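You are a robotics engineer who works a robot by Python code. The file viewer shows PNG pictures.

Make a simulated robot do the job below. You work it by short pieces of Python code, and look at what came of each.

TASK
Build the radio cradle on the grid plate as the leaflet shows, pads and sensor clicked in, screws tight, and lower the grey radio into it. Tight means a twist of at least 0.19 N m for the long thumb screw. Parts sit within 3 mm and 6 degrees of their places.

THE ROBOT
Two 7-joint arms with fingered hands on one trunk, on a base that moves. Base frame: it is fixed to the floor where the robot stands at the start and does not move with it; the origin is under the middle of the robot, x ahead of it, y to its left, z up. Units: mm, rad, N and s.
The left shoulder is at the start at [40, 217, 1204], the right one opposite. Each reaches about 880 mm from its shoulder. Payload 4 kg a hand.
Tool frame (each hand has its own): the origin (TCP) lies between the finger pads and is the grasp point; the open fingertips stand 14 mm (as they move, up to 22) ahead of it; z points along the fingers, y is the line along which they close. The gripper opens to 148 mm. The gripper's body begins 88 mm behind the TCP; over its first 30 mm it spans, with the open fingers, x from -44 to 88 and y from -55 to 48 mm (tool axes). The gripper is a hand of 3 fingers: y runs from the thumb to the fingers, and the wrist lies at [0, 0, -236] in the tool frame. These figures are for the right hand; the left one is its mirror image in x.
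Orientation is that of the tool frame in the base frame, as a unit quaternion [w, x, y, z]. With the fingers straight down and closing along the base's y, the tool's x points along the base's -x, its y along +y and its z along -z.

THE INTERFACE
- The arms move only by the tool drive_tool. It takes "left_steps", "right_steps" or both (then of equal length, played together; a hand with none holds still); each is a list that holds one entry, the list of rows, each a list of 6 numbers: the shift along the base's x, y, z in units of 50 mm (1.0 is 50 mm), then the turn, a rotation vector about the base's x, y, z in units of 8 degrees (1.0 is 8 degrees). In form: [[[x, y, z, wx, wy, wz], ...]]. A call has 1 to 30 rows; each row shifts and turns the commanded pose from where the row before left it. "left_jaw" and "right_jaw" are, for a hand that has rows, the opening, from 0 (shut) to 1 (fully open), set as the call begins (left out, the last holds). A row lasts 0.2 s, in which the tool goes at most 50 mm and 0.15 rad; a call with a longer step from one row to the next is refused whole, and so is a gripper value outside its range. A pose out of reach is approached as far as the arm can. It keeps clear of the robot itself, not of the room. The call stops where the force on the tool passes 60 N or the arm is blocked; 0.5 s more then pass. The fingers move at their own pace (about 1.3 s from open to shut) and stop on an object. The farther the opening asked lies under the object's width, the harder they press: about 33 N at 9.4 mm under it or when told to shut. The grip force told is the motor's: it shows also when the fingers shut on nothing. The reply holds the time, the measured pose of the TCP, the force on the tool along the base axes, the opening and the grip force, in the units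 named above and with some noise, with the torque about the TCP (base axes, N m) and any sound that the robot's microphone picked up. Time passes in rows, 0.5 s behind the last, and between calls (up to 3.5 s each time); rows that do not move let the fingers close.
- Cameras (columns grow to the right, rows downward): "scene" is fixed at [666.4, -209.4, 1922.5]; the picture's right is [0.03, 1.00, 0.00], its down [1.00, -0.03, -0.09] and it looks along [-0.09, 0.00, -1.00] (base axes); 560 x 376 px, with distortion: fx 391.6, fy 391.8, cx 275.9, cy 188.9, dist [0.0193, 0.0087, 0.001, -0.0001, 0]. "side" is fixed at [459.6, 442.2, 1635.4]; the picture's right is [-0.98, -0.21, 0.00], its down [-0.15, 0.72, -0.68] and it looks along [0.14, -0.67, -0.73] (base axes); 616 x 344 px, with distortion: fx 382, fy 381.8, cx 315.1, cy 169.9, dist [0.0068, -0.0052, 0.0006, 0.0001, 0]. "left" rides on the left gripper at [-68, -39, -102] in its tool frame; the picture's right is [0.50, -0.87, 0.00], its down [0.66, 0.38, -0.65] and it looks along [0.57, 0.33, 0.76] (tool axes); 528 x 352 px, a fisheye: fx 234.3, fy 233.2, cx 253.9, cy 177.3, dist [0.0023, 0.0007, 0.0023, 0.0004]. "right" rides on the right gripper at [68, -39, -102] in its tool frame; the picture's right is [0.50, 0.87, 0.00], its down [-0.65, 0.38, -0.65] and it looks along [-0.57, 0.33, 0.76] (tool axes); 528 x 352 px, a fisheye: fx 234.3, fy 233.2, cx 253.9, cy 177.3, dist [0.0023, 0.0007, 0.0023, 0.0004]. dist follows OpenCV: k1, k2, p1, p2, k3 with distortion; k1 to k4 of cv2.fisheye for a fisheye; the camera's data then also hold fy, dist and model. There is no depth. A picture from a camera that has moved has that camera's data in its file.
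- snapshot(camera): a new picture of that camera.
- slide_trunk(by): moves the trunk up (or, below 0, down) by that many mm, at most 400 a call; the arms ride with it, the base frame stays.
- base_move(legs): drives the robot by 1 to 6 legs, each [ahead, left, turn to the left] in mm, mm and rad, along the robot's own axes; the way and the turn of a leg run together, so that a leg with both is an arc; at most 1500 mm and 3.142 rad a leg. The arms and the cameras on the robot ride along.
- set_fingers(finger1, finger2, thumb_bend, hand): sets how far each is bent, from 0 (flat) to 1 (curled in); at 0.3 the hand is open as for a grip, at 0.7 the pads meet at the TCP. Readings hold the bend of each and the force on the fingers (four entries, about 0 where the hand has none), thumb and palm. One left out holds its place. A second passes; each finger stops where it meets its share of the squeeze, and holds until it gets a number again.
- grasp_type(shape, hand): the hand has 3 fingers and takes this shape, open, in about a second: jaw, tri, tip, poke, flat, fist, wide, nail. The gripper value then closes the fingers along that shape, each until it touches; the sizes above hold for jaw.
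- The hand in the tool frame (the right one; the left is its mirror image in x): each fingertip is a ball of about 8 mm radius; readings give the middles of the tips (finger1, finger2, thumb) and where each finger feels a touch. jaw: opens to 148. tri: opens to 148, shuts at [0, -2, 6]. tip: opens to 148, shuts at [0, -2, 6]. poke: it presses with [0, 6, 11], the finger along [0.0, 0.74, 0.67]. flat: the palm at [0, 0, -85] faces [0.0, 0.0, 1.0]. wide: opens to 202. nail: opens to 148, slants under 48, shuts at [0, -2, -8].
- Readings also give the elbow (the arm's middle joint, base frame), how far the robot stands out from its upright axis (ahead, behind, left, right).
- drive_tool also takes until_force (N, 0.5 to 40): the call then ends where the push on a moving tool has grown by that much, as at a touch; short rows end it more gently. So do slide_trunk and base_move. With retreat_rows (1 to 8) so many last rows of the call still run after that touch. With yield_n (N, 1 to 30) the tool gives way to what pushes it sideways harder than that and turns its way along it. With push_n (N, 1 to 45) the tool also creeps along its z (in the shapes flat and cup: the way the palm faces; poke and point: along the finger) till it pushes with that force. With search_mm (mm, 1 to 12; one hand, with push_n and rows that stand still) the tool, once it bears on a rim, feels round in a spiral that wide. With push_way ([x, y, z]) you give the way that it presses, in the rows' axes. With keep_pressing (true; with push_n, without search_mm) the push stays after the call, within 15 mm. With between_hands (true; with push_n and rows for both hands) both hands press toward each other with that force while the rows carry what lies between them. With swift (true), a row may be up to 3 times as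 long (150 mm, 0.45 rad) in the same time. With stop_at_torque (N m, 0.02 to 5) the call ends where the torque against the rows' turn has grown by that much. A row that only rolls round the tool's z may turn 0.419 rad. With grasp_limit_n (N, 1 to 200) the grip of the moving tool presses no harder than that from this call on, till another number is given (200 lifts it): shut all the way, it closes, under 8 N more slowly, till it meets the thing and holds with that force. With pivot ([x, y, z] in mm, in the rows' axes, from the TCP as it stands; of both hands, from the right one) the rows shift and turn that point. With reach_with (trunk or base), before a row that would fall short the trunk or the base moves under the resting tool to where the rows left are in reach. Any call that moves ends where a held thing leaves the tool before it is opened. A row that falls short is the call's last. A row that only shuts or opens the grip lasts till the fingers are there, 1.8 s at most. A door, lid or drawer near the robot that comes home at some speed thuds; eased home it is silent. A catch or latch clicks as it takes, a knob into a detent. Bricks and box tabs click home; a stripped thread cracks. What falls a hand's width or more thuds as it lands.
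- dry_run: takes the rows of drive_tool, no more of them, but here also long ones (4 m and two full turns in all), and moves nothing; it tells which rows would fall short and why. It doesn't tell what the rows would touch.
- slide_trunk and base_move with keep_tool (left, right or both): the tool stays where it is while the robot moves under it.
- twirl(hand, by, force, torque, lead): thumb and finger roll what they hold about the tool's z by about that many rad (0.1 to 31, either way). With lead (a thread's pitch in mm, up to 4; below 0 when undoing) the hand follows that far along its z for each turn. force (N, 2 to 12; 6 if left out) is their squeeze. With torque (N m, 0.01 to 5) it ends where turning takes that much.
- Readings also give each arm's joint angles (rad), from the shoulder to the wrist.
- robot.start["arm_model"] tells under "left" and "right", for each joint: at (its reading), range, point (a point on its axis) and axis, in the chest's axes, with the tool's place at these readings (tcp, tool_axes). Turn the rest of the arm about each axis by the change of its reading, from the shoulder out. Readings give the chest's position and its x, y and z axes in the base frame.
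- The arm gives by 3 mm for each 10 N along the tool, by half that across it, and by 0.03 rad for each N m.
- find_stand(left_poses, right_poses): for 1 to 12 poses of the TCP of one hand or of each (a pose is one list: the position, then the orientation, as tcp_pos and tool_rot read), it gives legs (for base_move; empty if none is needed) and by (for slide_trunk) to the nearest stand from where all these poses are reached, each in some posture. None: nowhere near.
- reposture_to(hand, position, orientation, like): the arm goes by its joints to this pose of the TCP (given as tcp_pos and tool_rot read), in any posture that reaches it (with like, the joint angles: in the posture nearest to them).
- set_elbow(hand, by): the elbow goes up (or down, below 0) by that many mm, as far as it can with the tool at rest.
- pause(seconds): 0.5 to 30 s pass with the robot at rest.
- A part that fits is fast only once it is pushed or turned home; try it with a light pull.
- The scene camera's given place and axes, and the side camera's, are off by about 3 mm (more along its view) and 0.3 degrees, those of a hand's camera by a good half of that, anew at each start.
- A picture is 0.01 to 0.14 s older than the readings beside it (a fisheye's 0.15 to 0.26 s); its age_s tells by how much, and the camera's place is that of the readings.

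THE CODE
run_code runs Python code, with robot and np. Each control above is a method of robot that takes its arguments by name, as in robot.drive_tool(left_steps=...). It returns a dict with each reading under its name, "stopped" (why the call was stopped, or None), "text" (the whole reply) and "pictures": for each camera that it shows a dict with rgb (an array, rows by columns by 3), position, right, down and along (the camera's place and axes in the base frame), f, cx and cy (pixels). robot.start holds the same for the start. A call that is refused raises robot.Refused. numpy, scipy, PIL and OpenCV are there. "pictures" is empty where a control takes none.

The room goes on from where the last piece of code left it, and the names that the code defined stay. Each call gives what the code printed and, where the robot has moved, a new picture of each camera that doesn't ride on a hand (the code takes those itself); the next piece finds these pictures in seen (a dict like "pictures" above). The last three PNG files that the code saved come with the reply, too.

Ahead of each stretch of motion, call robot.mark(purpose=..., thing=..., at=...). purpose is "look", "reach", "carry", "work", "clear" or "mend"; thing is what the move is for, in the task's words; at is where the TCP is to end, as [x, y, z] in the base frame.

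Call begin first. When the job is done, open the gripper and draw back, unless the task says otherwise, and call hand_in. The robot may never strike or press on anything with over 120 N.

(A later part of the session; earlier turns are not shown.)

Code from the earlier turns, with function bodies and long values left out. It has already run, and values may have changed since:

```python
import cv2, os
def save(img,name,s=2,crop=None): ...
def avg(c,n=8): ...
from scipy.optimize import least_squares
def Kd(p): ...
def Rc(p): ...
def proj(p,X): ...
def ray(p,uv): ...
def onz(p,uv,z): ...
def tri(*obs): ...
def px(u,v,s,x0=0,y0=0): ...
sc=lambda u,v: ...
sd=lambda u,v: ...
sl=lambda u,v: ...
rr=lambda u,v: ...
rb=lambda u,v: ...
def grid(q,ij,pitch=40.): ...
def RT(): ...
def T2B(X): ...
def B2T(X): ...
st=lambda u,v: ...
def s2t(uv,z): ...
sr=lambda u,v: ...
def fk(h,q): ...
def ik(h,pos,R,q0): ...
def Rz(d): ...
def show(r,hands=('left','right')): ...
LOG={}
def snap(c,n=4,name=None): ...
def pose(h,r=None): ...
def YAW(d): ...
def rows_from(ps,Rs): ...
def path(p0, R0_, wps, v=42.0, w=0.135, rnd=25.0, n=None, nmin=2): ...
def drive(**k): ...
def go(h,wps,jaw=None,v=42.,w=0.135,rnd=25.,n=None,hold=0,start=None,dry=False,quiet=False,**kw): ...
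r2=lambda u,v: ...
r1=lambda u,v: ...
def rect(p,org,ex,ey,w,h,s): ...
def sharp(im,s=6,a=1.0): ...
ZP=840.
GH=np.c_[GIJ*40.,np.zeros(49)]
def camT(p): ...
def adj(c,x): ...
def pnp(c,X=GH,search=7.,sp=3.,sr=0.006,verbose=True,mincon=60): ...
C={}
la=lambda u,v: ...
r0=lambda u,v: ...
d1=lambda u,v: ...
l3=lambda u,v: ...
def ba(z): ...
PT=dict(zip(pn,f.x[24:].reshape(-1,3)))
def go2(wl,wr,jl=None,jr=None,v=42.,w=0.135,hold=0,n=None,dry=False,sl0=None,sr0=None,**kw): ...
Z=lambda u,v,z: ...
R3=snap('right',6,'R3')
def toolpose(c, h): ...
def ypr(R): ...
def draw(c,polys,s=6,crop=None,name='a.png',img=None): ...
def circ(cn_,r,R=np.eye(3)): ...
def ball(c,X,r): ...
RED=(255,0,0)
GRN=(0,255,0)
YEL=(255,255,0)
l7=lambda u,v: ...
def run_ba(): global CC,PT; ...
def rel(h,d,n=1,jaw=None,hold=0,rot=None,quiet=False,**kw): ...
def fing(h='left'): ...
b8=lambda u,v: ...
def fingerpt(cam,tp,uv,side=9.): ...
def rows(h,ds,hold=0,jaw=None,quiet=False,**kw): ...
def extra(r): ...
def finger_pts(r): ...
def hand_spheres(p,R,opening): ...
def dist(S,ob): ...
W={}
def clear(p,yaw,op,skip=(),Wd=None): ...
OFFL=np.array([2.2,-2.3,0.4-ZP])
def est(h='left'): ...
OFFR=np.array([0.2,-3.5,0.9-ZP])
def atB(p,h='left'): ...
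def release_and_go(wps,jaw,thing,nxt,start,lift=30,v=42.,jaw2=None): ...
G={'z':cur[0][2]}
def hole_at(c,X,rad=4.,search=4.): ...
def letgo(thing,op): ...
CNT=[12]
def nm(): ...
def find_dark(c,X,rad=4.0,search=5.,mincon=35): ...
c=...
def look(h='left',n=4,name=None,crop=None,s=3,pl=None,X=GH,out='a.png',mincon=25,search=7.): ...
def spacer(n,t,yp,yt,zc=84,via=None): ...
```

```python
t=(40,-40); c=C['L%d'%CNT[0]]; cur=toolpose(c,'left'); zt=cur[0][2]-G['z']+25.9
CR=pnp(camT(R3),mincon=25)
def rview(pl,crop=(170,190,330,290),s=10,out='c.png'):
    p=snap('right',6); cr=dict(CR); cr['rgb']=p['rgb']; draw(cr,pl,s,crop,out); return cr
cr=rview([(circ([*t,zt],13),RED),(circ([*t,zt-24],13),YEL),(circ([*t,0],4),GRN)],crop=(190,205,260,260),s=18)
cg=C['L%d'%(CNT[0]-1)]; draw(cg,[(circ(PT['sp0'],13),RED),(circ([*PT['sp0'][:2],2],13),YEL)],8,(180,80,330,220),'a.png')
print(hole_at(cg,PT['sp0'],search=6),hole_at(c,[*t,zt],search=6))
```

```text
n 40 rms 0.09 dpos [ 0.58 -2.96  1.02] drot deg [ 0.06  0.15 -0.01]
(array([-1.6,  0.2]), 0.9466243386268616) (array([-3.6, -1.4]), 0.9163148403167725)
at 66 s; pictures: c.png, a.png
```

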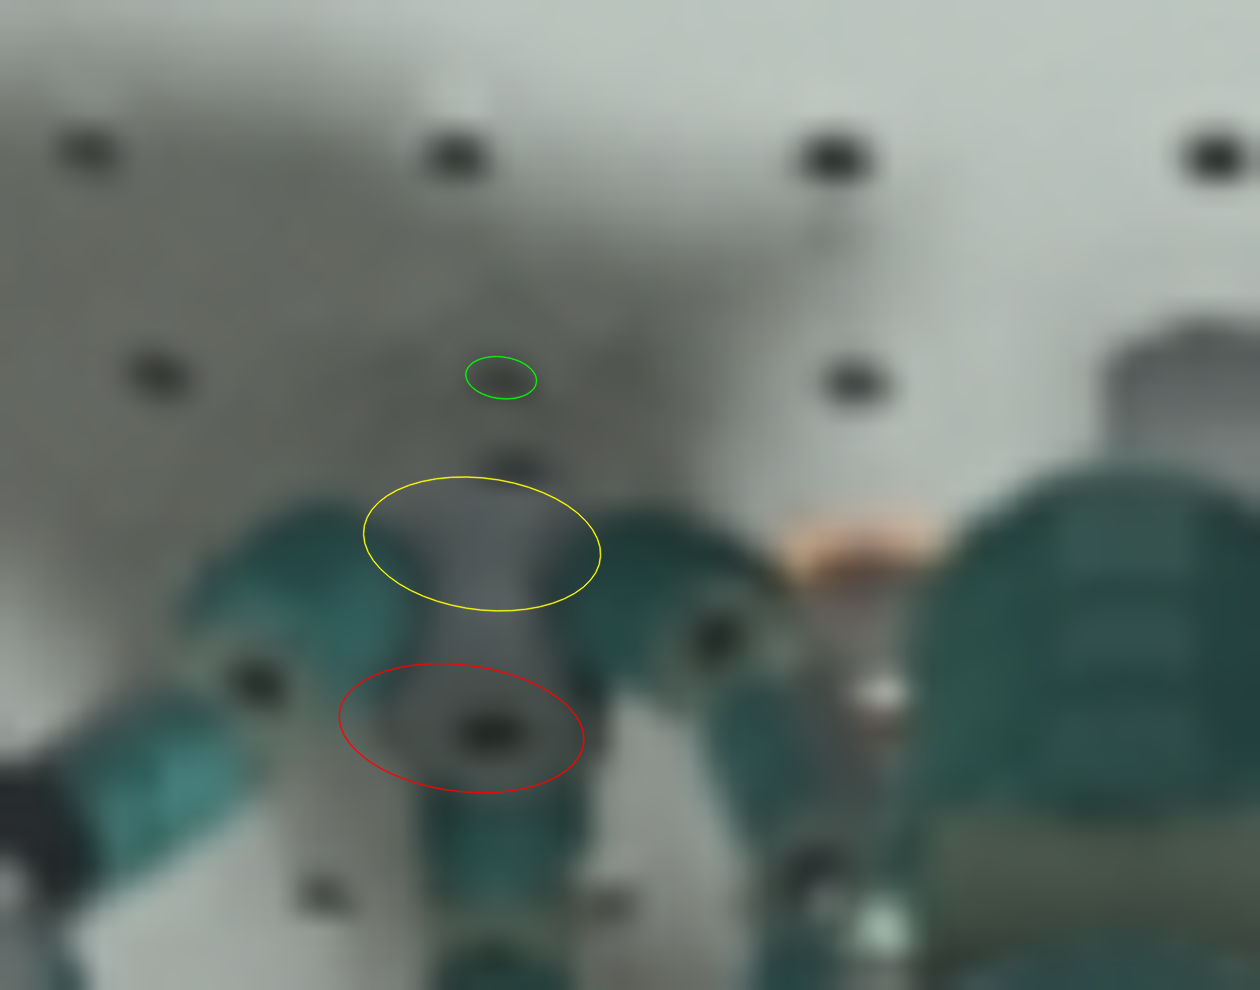

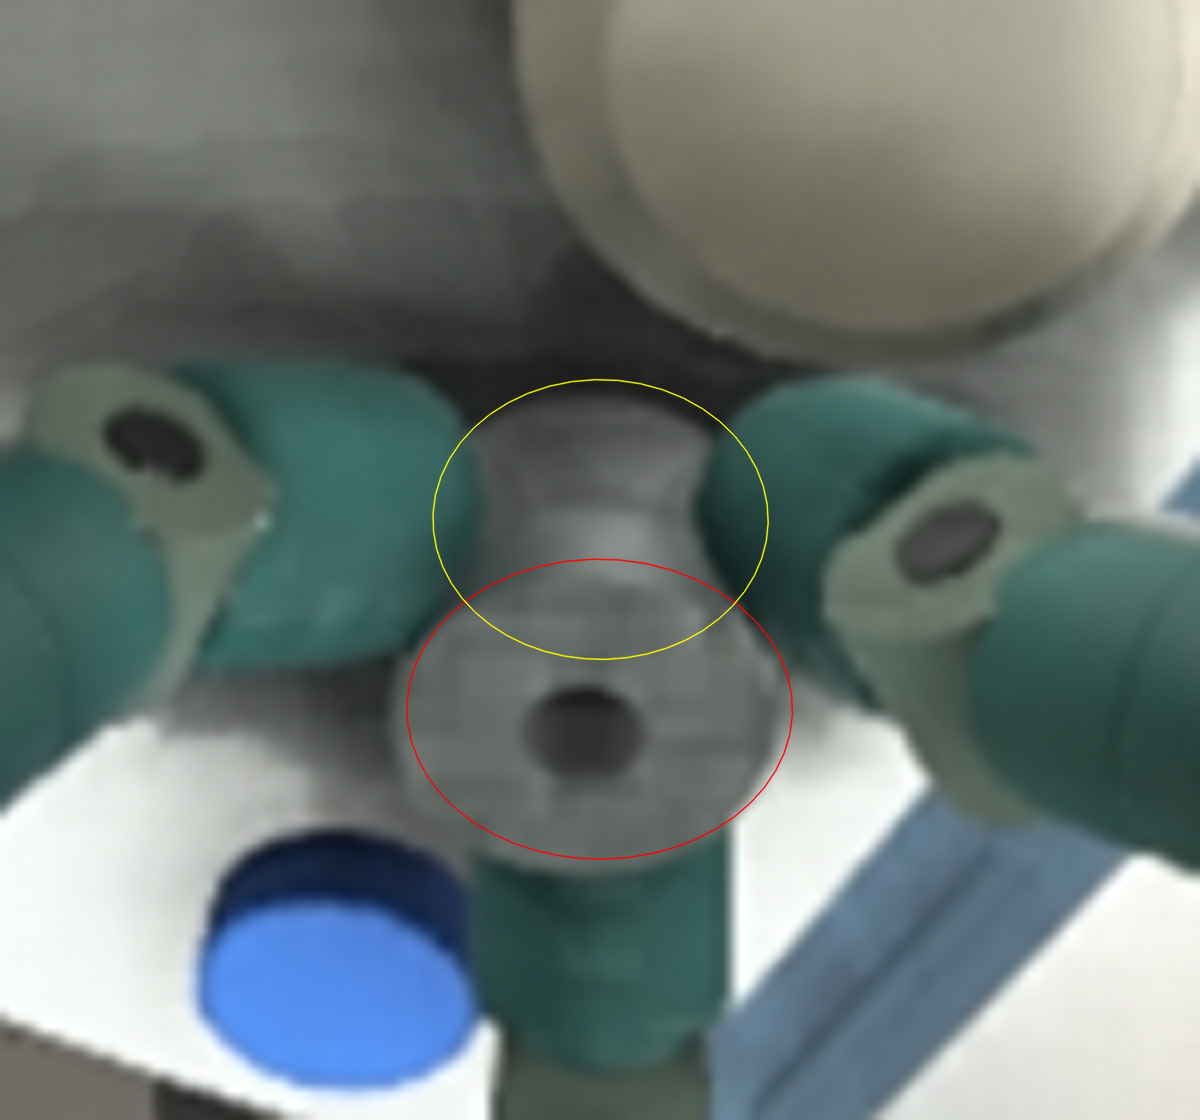

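```python
r=rows('left',[[3.1,1.3,-3],[0,0,-3]]+[[0,0,-2.5]]*9,until_force=8); print(est()[0],'seat at',G['z']-2)
c,cur=look(name=nm(),s=8,crop=(180,80,330,220),pl=lambda c,a:[(circ([*t,23.9],13),RED),(circ([*t,0],13),YEL)])
print('seated off',hole_at(c,[*t,23.9]))
```

```text
t 68.4 stopped: None
left T [ 39.3 -38.  858.8] ypr [58.   0.  -0.2] F [-1.  -1.8  7.4] M [-0.01  0.04  0.  ] w 20.7 g 32.6 q [ 1.36  0.18 -1.62  1.51 -2.32  1.78  0.24]
   left_touch : [[-11.3, 7.4, 4.7], [12.2, 7.1, 5.1], [-0.6, -10.9, 4.6]]
  tips [[-14.6, 8.6, 5.3], [15.1, 9.0, 4.8], [0.9, -16.0, 5.0]] ff [31.2, 30.4, 0.0, 0.1, 29.9, 0.1]
[ 41.45 -40.32  19.2 ] seat at 20.176562428174222
  see: n 24 rms 0.15 d [-0.5  0.   1.4] tcp [ 42.78 -39.2   19.29] [58.1   0.09 -0.05]
seated off (array([0.4, 0.6]), 0.8254879713058472)
at 68 s; pictures: scene, side, a.png
```

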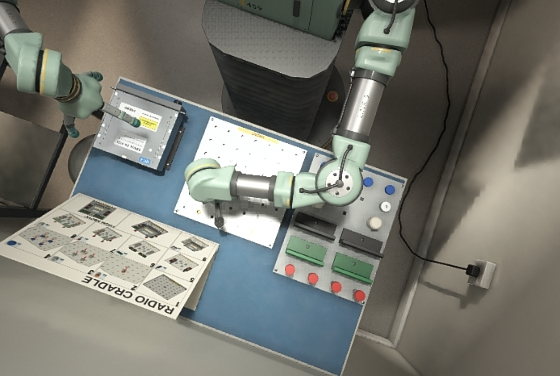

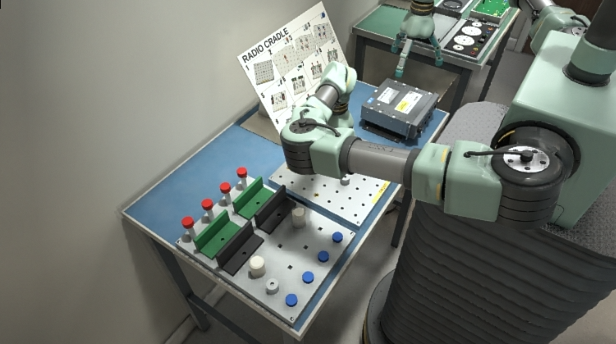

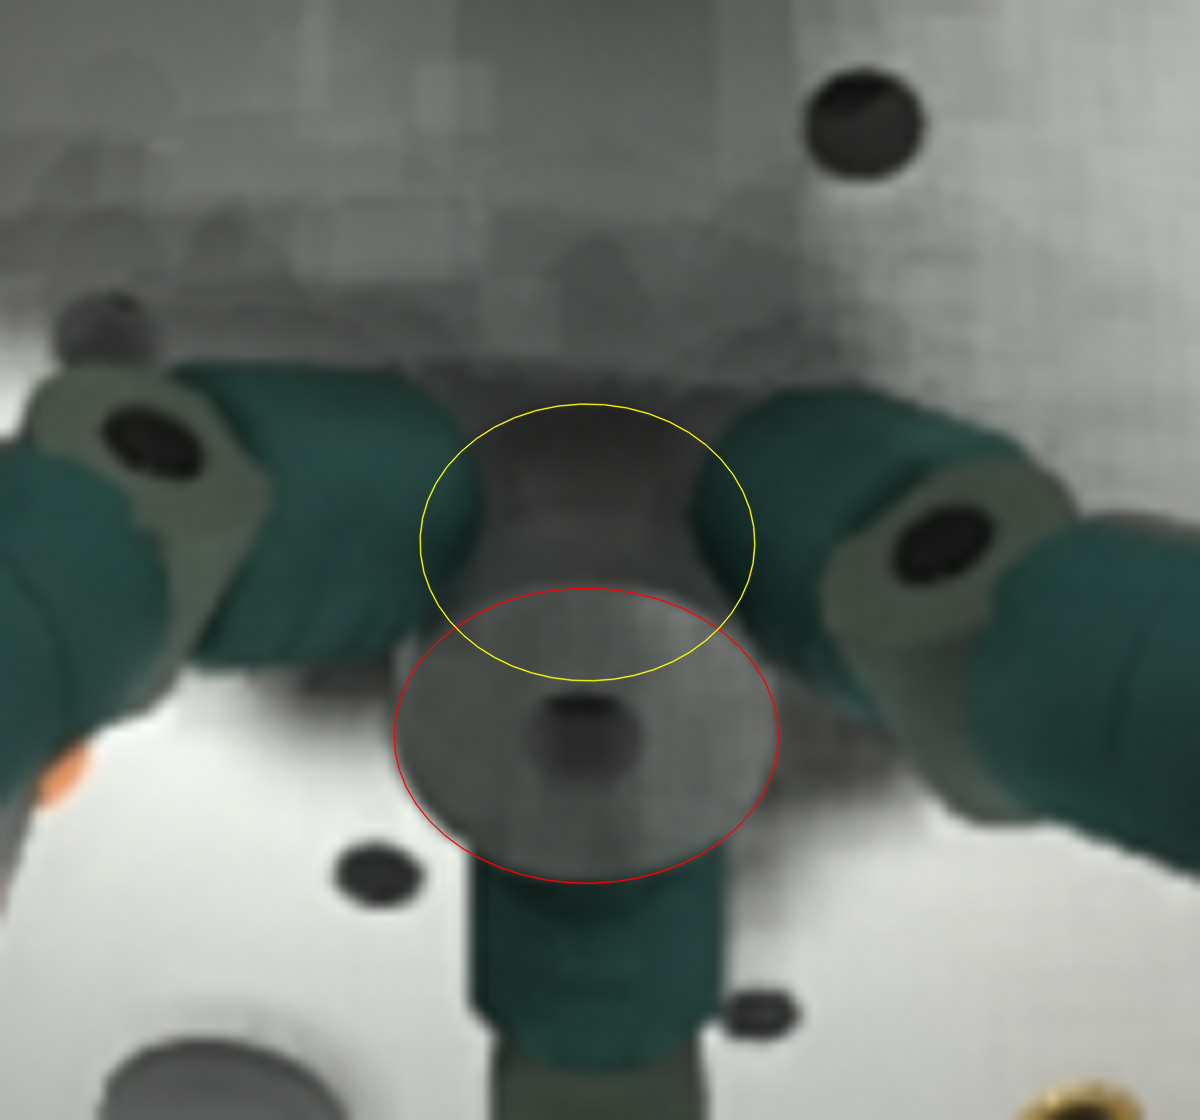

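```python
def spacer(n,t,yp,yt,zc=84,via=None,via0=None):
    c,cur=letgo('spacer',36)
    tg=np.array([*PT[n][:2],50.])
    robot.mark(purpose='reach',thing='spacer',at=atB([*tg[:2],24]))
    r=go('left',[(cur[0]+[0,0,58],None)]+([(via0,YAW((yp+ypr(cur[1])[0])/2))] if via0 else [])+[(tg+[0,0,32],YAW(yp)),(tg,None)],start=cur,rnd=22,hold=1)
    c,cur=look(name=nm(),out=None); d,s=hole_at(c,PT[n]); print('spacer off',d,s)
    assert s>0.7 and np.linalg.norm(d)<2.5
    tg=np.array([*(PT[n][:2]+d*0.7),23.5])
    r=go('left',[(tg,YAW(yp))],start=cur,v=16,rnd=5); assert np.linalg.norm(r['left_force'])<3
    r=rows('left',[[0,0,0]],jaw=0); assert 17<r['left_width']<24
    c,cur=look(name=nm(),out=None); G['z']=cur[0][2]
    d,s=hole_at(c,PT[n],search=5); o=Rz(yt-yp)@np.r_[PT[n][:2]+d-cur[0][:2],0]; print('in hand',o,s)
    robot.mark(purpose='carry',thing='spacer',at=atB([*t,22]))
    tg=np.array([*t,43.])-o
    r=go('left',[(cur[0]+[0,0,zc-24],None)]+([(via,None)] if via else [])+[(np.r_[tg[:2],zc-4],YAW(yt)),(tg,None)],start=cur,v=40,rnd=20,hold=1)
    c,cur=look(name=nm(),s=8,crop=(180,80,330,220),out='b.png',pl=lambda c,a:[(circ([*t,0],4),GRN),(circ([*t,a[0][2]-G['z']+25.9],13),RED),(circ([*t,a[0][2]-G['z']+2],13),YEL)])
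    d,s=hole_at(c,[*t,cur[0][2]-G['z']+25.9],search=6); e=cur[0][:2]-t; print('top off',d,s,'tcp off',e)
    assert s>0.7 and np.linalg.norm(d)<4
    k=-d*0.85
    r=rows('left',[[k[0],k[1],-4],[0,0,-3]]+[[0,0,-2.5]]*9,until_force=8); print(est()[0],'seat at',G['z']-2)
    c,cur=look(name=nm(),s=8,crop=(180,80,330,220),pl=lambda c,a:[(circ([*t,23.9],13),RED),(circ([*t,0],13),YEL)])
    print('seated off',hole_at(c,[*t,23.9]))
spacer('sp3',(40,40),-2,10,zc=100,via0=[-45,180,92],via=[-45,230,102])
```

```text
see: n 23 rms 0.17 d [-0.7 -0.3  0.5] tcp [ 43.02 -39.85  18.71] [58.08  0.1   0.02]
t 75.2 stopped: None
left T [-72.  396.4 885.9] ypr [-2.1  0.3 -0.4] F [ 0.4 -0.1 -0.5] M [0.01 0.01 0.01] w 36.1 g 0.0 q [ 1.59  1.35 -1.87  2.02 -2.14  1.56 -1.38]
  no pnp operands could not be broadcast together with shapes (0,2) (0,)  nominal [-69.54 395.33  44.92] [-1.87  0.23 -0.49]
spacer off [-0.6  1.2] 0.9587727189064026
t 76.5 stopped: None
left T [-69.3 396.1 864.9] ypr [-2.1  0.   0.1] F [ 0.1 -0.4  0.4] M [ 0.   -0.01  0.02] w 36.1 g 0.1 q [ 1.53  1.33 -1.88  2.   -2.17  1.5  -1.34]
t 77.9 stopped: None
left T [-68.9 396.5 864.6] ypr [-2.1  0.   0.1] F [ 0.3  1.2 -0.1] M [-0.01 -0.   -0.02] w 23.3 g 33.3 q [ 1.53  1.33 -1.88  2.   -2.17  1.5  -1.34]
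   left_mean force : [0.21, 0.2, 0.1]
   left_touch : [[-13.2, 6.8, 5.8], [9.7, 4.3, 4.7], [-0.7, -12.7, 4.8]]
  tips [[-16.1, 9.5, 4.8], [14.1, 7.6, 4.9], [0.1, -17.5, 4.1]] ff [29.0, 28.7, 0.0, 0.1, 28.4, 0.0]
  no pnp operands could not be broadcast together with shapes (0,2) (0,)  nominal [-67.62 394.28  24.06] [-1.87 -0.13  0.15]
in hand [0.66 0.36 0.  ] 0.9604067802429199
t 82.2 stopped: None
left T [ 38.7  42.9 881.9] ypr [ 9.7  0.2 -0.1] F [ 0.5 -0.5 -0.8] M [-0.02 -0.02  0.03] w 23.1 g 33.3 q [ 1.46  0.39 -1.69  1.69 -2.21  1.7  -0.6 ]
   left_touch : [[-13.2, 6.9, 6.3], [9.9, 6.2, 4.8], [-1.0, -13.2, 5.8]]
  see: n 23 rms 0.14 d [ 0.8 -1.2  0.6] tcp [41.02 39.51 43.17] [ 9.76  0.2  -0.04]
top off [2.8 0. ] 0.9510068297386169 tcp off [ 1.02 -0.49]
t 84.1 stopped: stopped in row 7 (left hand): the force on the tool changed by as much as was asked; the commanded pose now lies on the row's line, as far along as the tool got
left T [ 35.2  43.5 872.6] ypr [ 9.7  0.2 -0.1] F [ 0.3 -0.7  0.7] M [-0.01 -0.04  0.01] w 23.6 g 33.2 q [ 1.44  0.39 -1.7   1.7  -2.22  1.69 -0.58]
   left_touch : [[-12.9, 7.8, 6.2], [9.5, 5.9, 5.4], [-1.0, -13.6, 4.2]]
   stopped in row 7 (left hand) : the force on the tool changed by as much as was asked; the commanded pose now lies on the row's line, as far along as the tool got
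  tips [[-16.1, 9.5, 4.8], [13.1, 7.7, 5.4], [0.1, -17.5, 4.1]] ff [31.2, 27.9, 0.1, 0.0, 29.2, 0.1]
[37.36 41.2  33.  ] seat at 22.058430621164717
  see: n 23 rms 0.15 d [ 0.4 -0.8 -0.2] tcp [38.35 40.49 32.78] [ 9.73  0.13 -0.06]
seated off (array([-3.2,  2.4]), 0.29006966948509216)
at 84 s; pictures: scene, side, b.png, a.png
```

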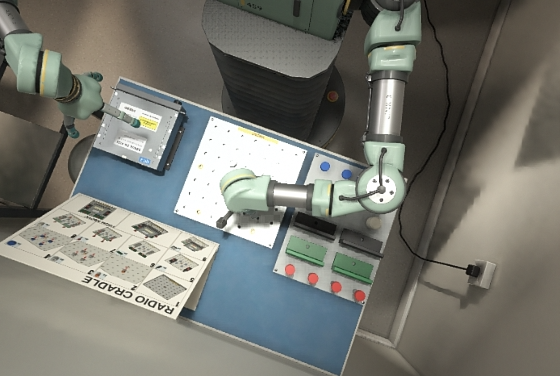

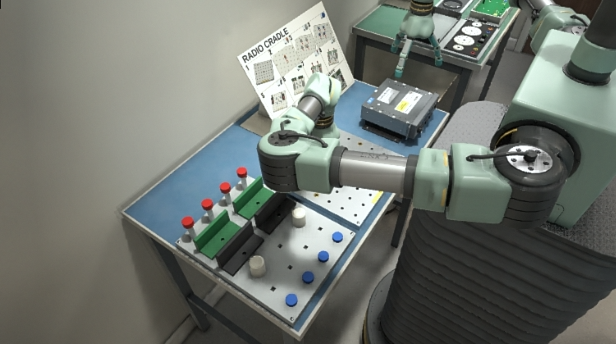

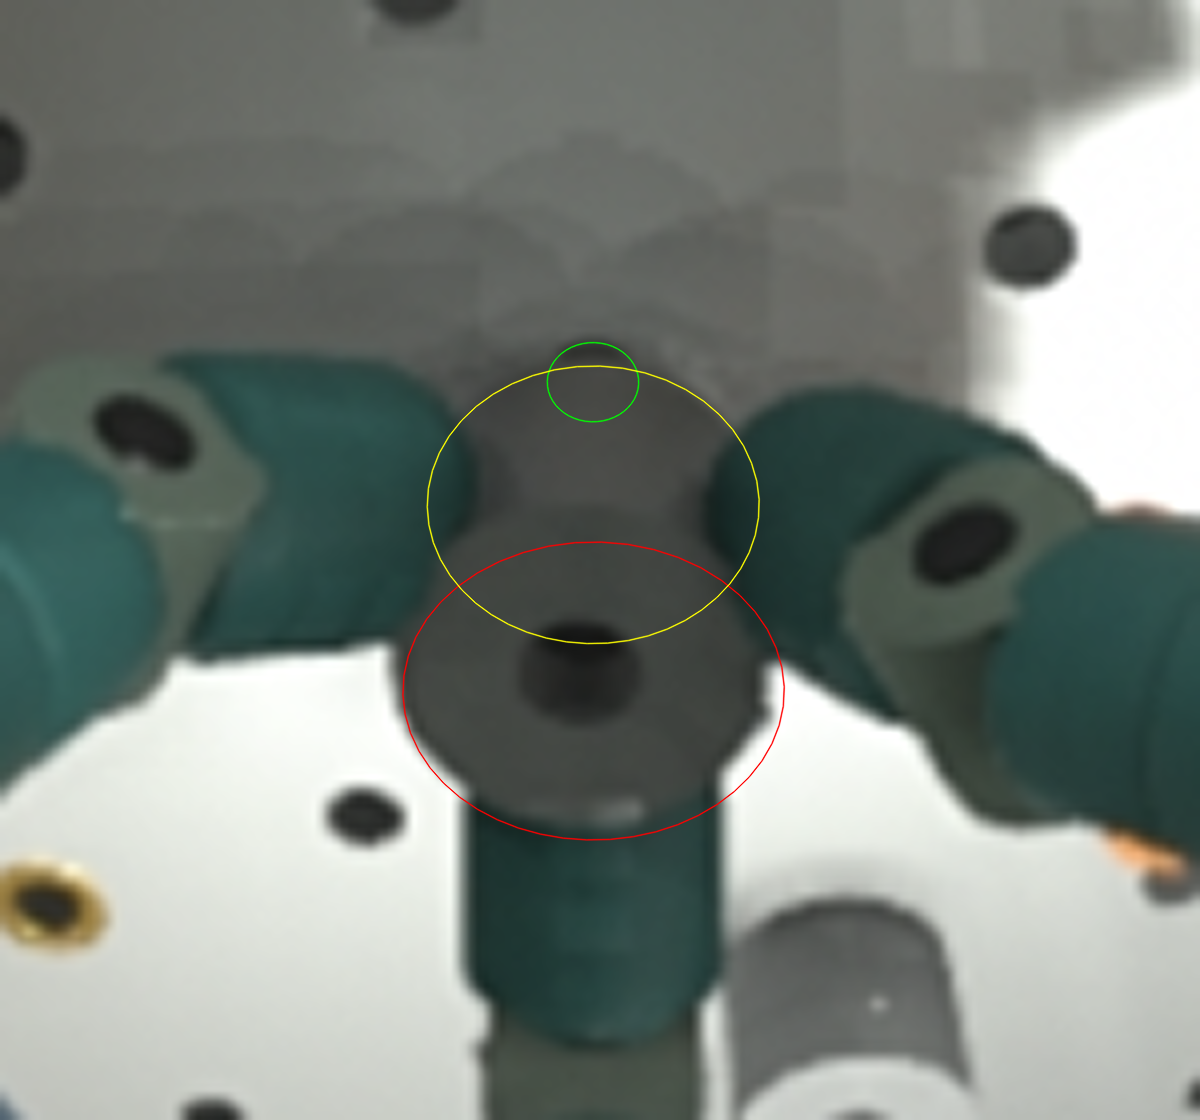

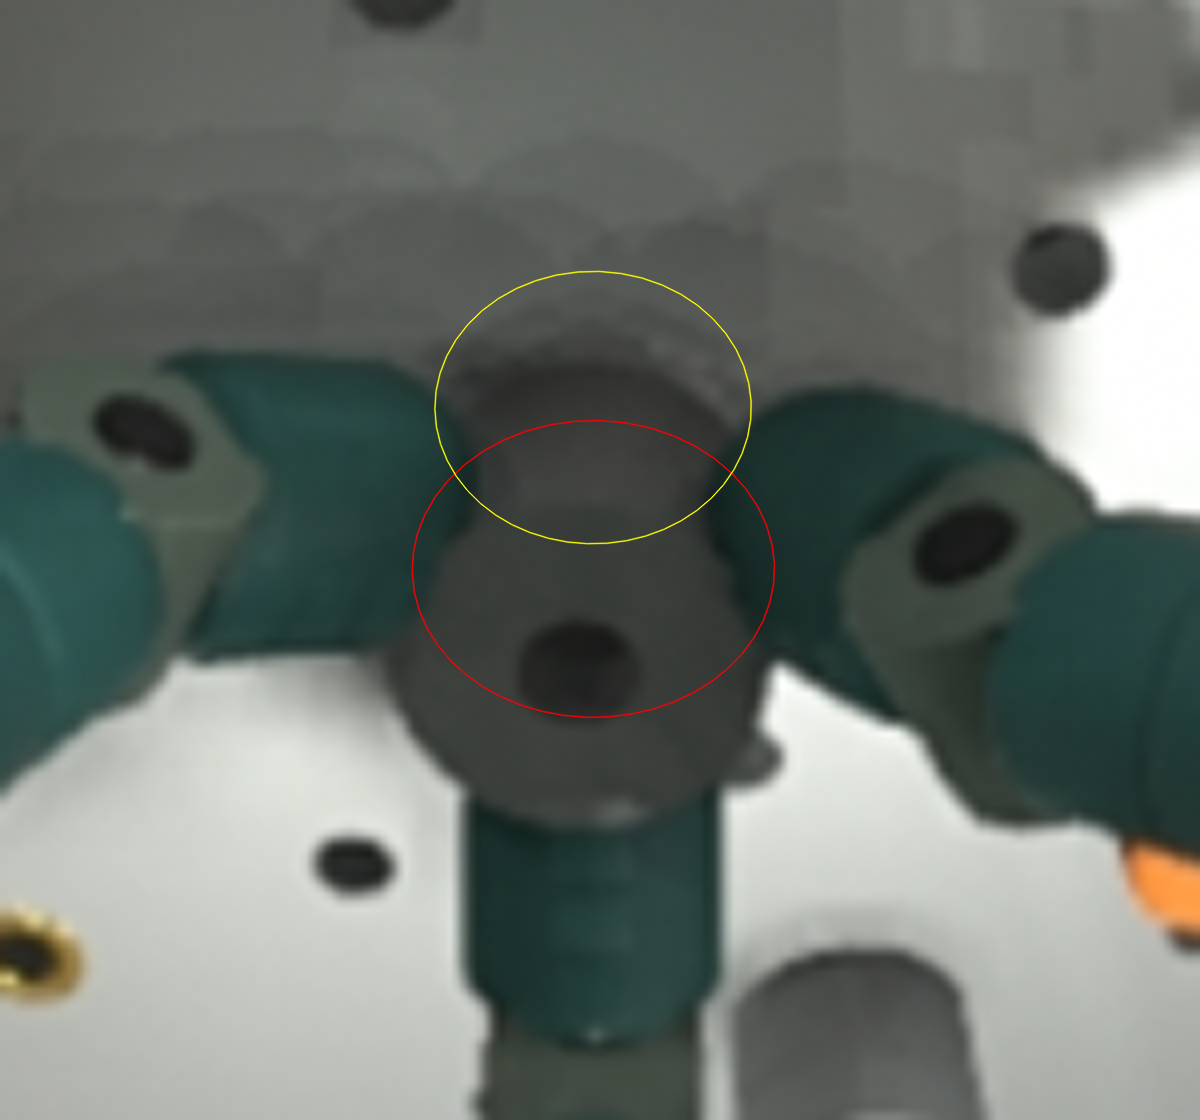

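```python
t=(40,40)
robot.mark(purpose='mend',thing='spacer',at=atB([40.5,40,22]))
r=rows('left',[[1.0,-0.4,1.5],[1.2,-0.4,0]]+[[0,0,-2.5]]*8,until_force=8); print(est()[0],'seat at',G['z']-2)
c,cur=look(name=nm(),s=8,crop=(180,80,330,220),pl=lambda c,a:[(circ([*t,23.9],13),RED),(circ([*t,0],13),YEL)])
print('seated off',hole_at(c,[*t,23.9]))
```

```text
t 85.9 stopped: stopped in row 7 (left hand): the force on the tool changed by as much as was asked; the commanded pose now lies on the row's line, as far along as the tool got
left T [ 37.2  44.2 873.2] ypr [ 9.7  0.2 -0.1] F [ 0.  -0.6  1.9] M [-0.01 -0.01  0.02] w 23.6 g 33.2 q [ 1.45  0.39 -1.7   1.69 -2.22  1.69 -0.59]
   left_touch : [[-13.2, 7.1, 5.5], [8.6, 5.6, 4.8], [-0.5, -12.8, 5.3]]
   stopped in row 7 (left hand) : the force on the tool changed by as much as was asked; the commanded pose now lies on the row's line, as far along as the tool got
  tips [[-16.1, 9.5, 4.8], [13.1, 7.7, 5.4], [0.1, -17.5, 4.1]] ff [31.4, 28.3, 0.0, 0.0, 29.0, 0.1]
[39.44 41.91 33.6 ] seat at 22.058430621164717
  see: n 23 rms 0.11 d [ 1.3 -1.3 -0.6] tcp [40.18 40.39 32.71] [ 9.73  0.23 -0.06]
seated off (array([-3.2,  2.4]), 0.5712721347808838)
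at 86 s; pictures: scene, side, a.png
```

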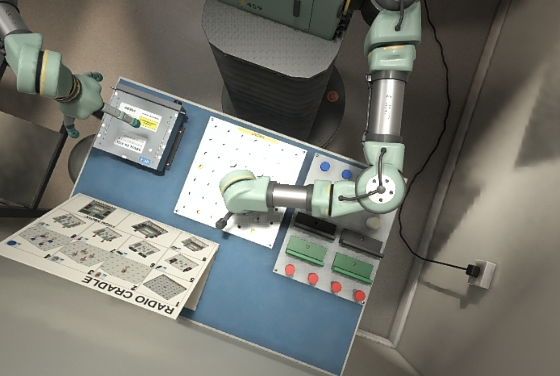

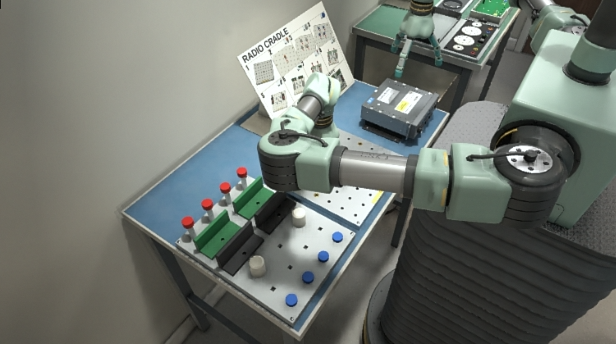

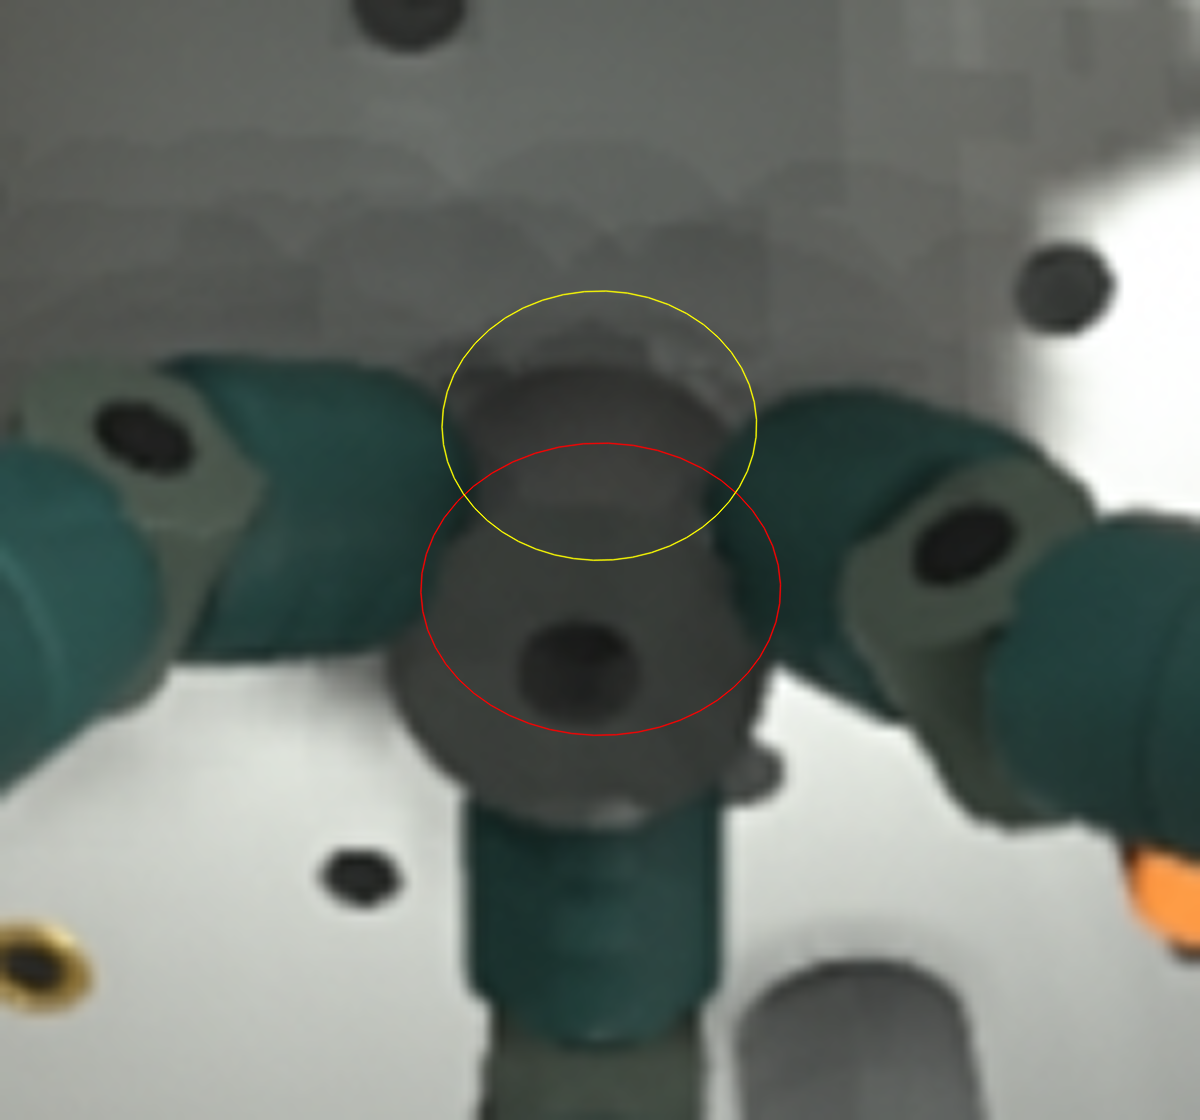

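```python
r=rows('left',[[1.2,-1.5,0.5]])
r=rows('left',[],hold=4,push_n=10,search_mm=3); print(est()[0],'seat at',G['z']-2)
c,cur=look(name=nm(),s=8,crop=(180,80,330,220),pl=lambda c,a:[(circ([*t,23.9],13),RED),(circ([*t,0],13),YEL)])
print('seated off',hole_at(c,[*t,23.9]))
```

```text
t 87.0 stopped: None
left T [ 38.1  43.3 872.3] ypr [ 9.7  0.2 -0.1] F [-0.6 -0.6  0.2] M [-0.04 -0.01  0.01] w 23.0 g 32.3 q [ 1.45  0.38 -1.7   1.68 -2.22  1.69 -0.59]
   left_touch : [[-11.5, 7.3, 5.7], [10.0, 6.7, 5.1], [-1.2, -13.4, 4.9]]
  tips [[-16.1, 9.5, 4.8], [13.9, 8.2, 4.6], [0.1, -17.5, 4.1]] ff [31.1, 27.1, 0.0, 0.0, 28.4, 0.1]
t 104.8 stopped: None
left T [ 38.5  42.  864. ] ypr [9.8 0.4 0. ] F [-2.4 -1.   5.8] M [0.04 0.01 0.01] w 23.0 g 32.9 q [ 1.44  0.38 -1.72  1.67 -2.21  1.66 -0.58]
   left_mean force : [-0.34, 0.61, 4.87]
   left_touch : [[-11.1, 6.8, 4.4], [9.7, 5.8, 6.0], [-1.3, -12.0, 4.9]]
   the left tool went since the first touch : [-0.1, 1.6, 1.1]
  tips [[-14.6, 8.2, 4.3], [13.6, 8.9, 4.5], [0.1, -16.4, 4.9]] ff [33.4, 26.2, 0.1, 0.1, 30.7, 0.0]
[40.73 39.74 24.4 ] seat at 22.058430621164717
  see: n 22 rms 0.14 d [ 0.  -1.2 -0.6] tcp [40.21 40.37 23.42] [9.87 0.29 0.09]
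seated off (array([1. , 0.8]), 0.9175700545310974)
at 105 s; pictures: scene, side, a.png
```

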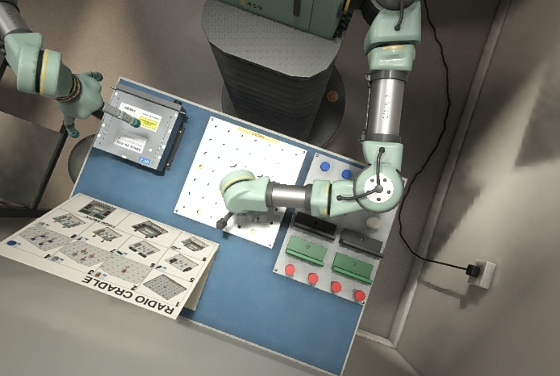

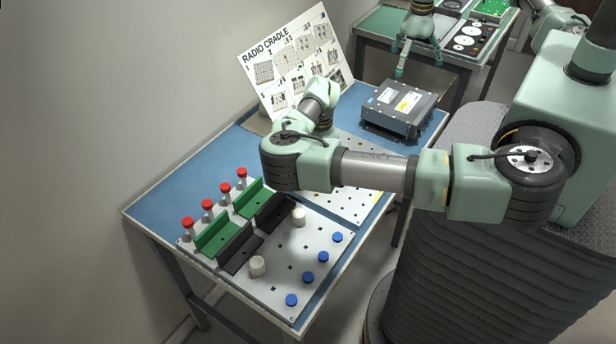

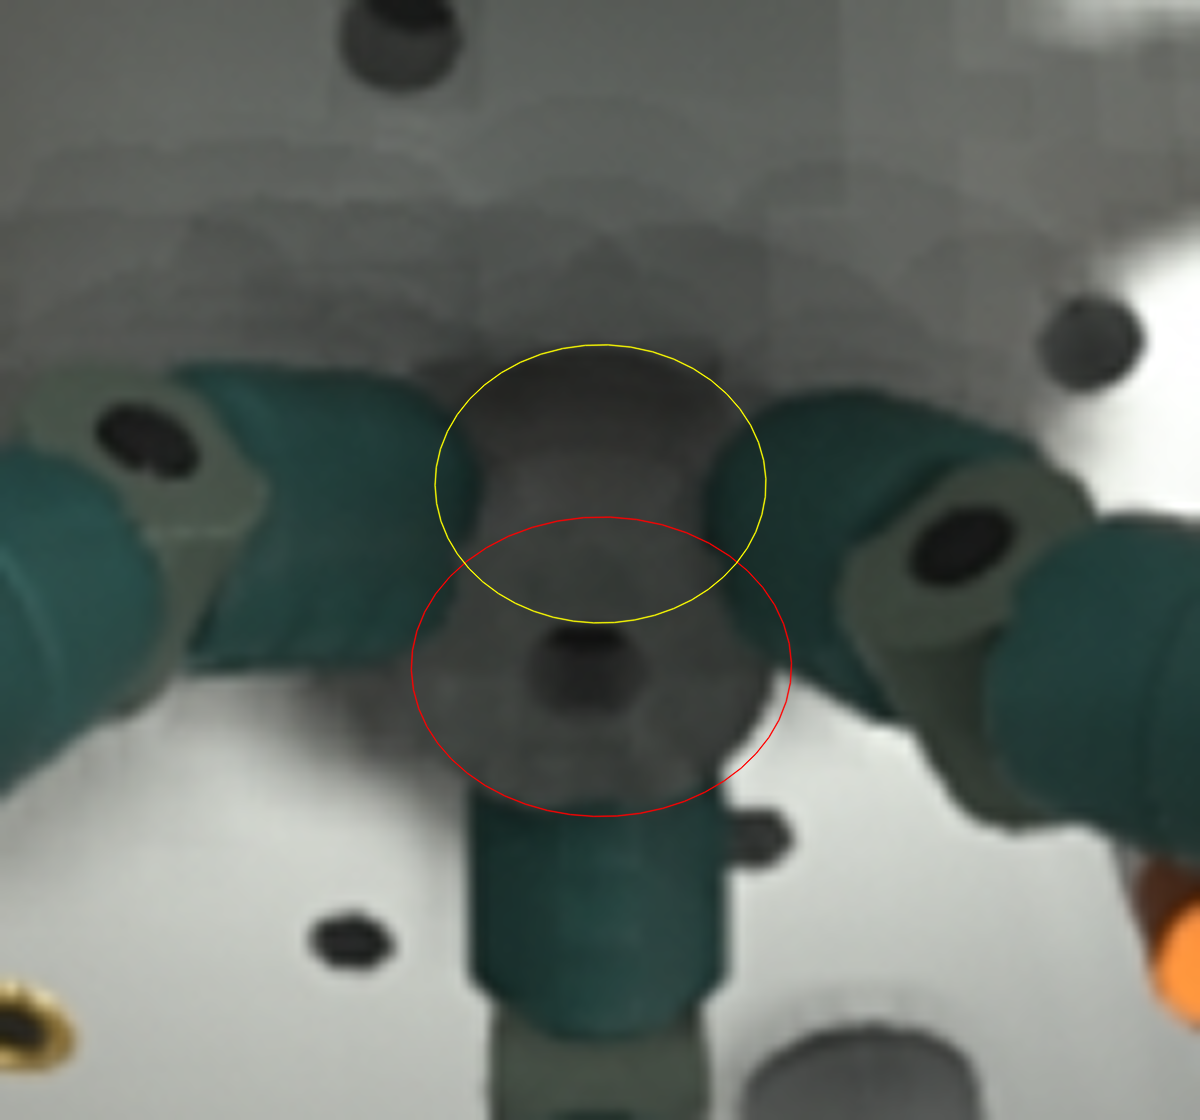

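```python
def pad_fit(c,X,rad=13.,search=3.5):
    im=c['rgb'].astype(np.float32); g=im[...,2]-0.5*(im[...,0]+im[...,1]*1.0)   # blueness
    ctr=np.array(X[:2],float)
    for it in range(3):
        se=search if it==0 else 2.
        th=np.linspace(0,2*np.pi,72,endpoint=False); rs=np.arange(rad-se-1.5,rad+se+1.5,0.1)
        P_=np.stack([ctr[0]+np.outer(np.cos(th),rs),ctr[1]+np.outer(np.sin(th),rs),np.full((72,len(rs)),X[2])],-1)
        uv=proj(c,P_.reshape(-1,3)).reshape(72,-1,2).astype(np.float32)
        I=cv2.remap(im,uv[...,0],uv[...,1],cv2.INTER_CUBIC); ref=np.median(I[:,:8].reshape(-1,3),0)
        Y=I@np.array([.3,.59,.11]); pts=[]
        gr=np.abs(Y[:,6:]-Y[:,:-6])
        for k in range(72):
            j=gr[k].argmax()
            if j<8 or j>len(gr[k])-8 or gr[k,j]<4: continue
            if np.linalg.norm(I[k,max(0,j-12)]-ref)>0.3*np.linalg.norm(ref): continue
            pts.append(P_[k,j+3,:2])
        pts=np.array(pts)
        f=least_squares(lambda q:np.r_[np.linalg.norm(pts-q[:2],axis=1)-q[2],(q[2]-rad)*2]/0.2,[*ctr,rad],loss='cauchy'); ctr=f.x[:2]
    return ctr-X[:2],round(f.x[2],2),int((np.abs(f.fun[:-1])<1.5).sum())
for n in ('pad2','pad3'): print(n,pad_fit(C['L9'],PT[n]))
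print(pad_fit(C['L18'],PT['pad0']),pad_fit(C['L2'],PT['pad0']))
c,cur=letgo('spacer',36)
n='pad0'; tg=np.array([*PT[n][:2],38.])
robot.mark(purpose='reach',thing='pad',at=atB([*tg[:2],16]))
r=go('left',[(cur[0]+[0,0,48],None),(tg+[0,0,30],YAW(58)),(tg,None)],start=cur,rnd=20,hold=1)
c,cur=look(name=nm(),s=8,crop=(180,80,330,220),pl=lambda c,a:[(circ(PT[n],13),RED),(circ([*PT[n][:2],2],13),YEL)]); print(pad_fit(c,PT[n]))
D2=snap('side',4); save(D2['rgb'],'b.png',8,(270,110,420,240))
cr=rview([(circ([u,v,24],13),RED) for u in(-40,40) for v in (-40,40)])
```

```text
pad2 (array([-0.81, -0.14]), np.float64(12.9), 48)
pad3 (array([-0.3 , -0.22]), np.float64(12.83), 45)
(array([-0.91,  0.33]), np.float64(12.55), 44) (array([0.17, 0.86]), np.float64(12.56), 31)
  see: n 22 rms 0.16 d [ 0.5 -0.8 -0.2] tcp [40.24 39.94 23.1 ] [9.77 0.17 0.14]
t 110.2 stopped: None
left T [-120.   209.4  876.9] ypr [57.9 -0.1  0.1] F [ 1.4 -0.4 -1. ] M [ 0.01  0.01 -0.02] w 37.0 g 0.0 q [ 1.31  0.97 -1.65  2.4  -2.44  1.79  0.33]
  see: n 18 rms 0.3 d [ 0.2  1.7 -0.7] tcp [-117.82  208.11   36.72] [58.1  -0.03  0.23]
(array([-1.04,  0.31]), np.float64(12.78), 33)
at 110 s; pictures: scene, side, a.png, b.png, c.png
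```

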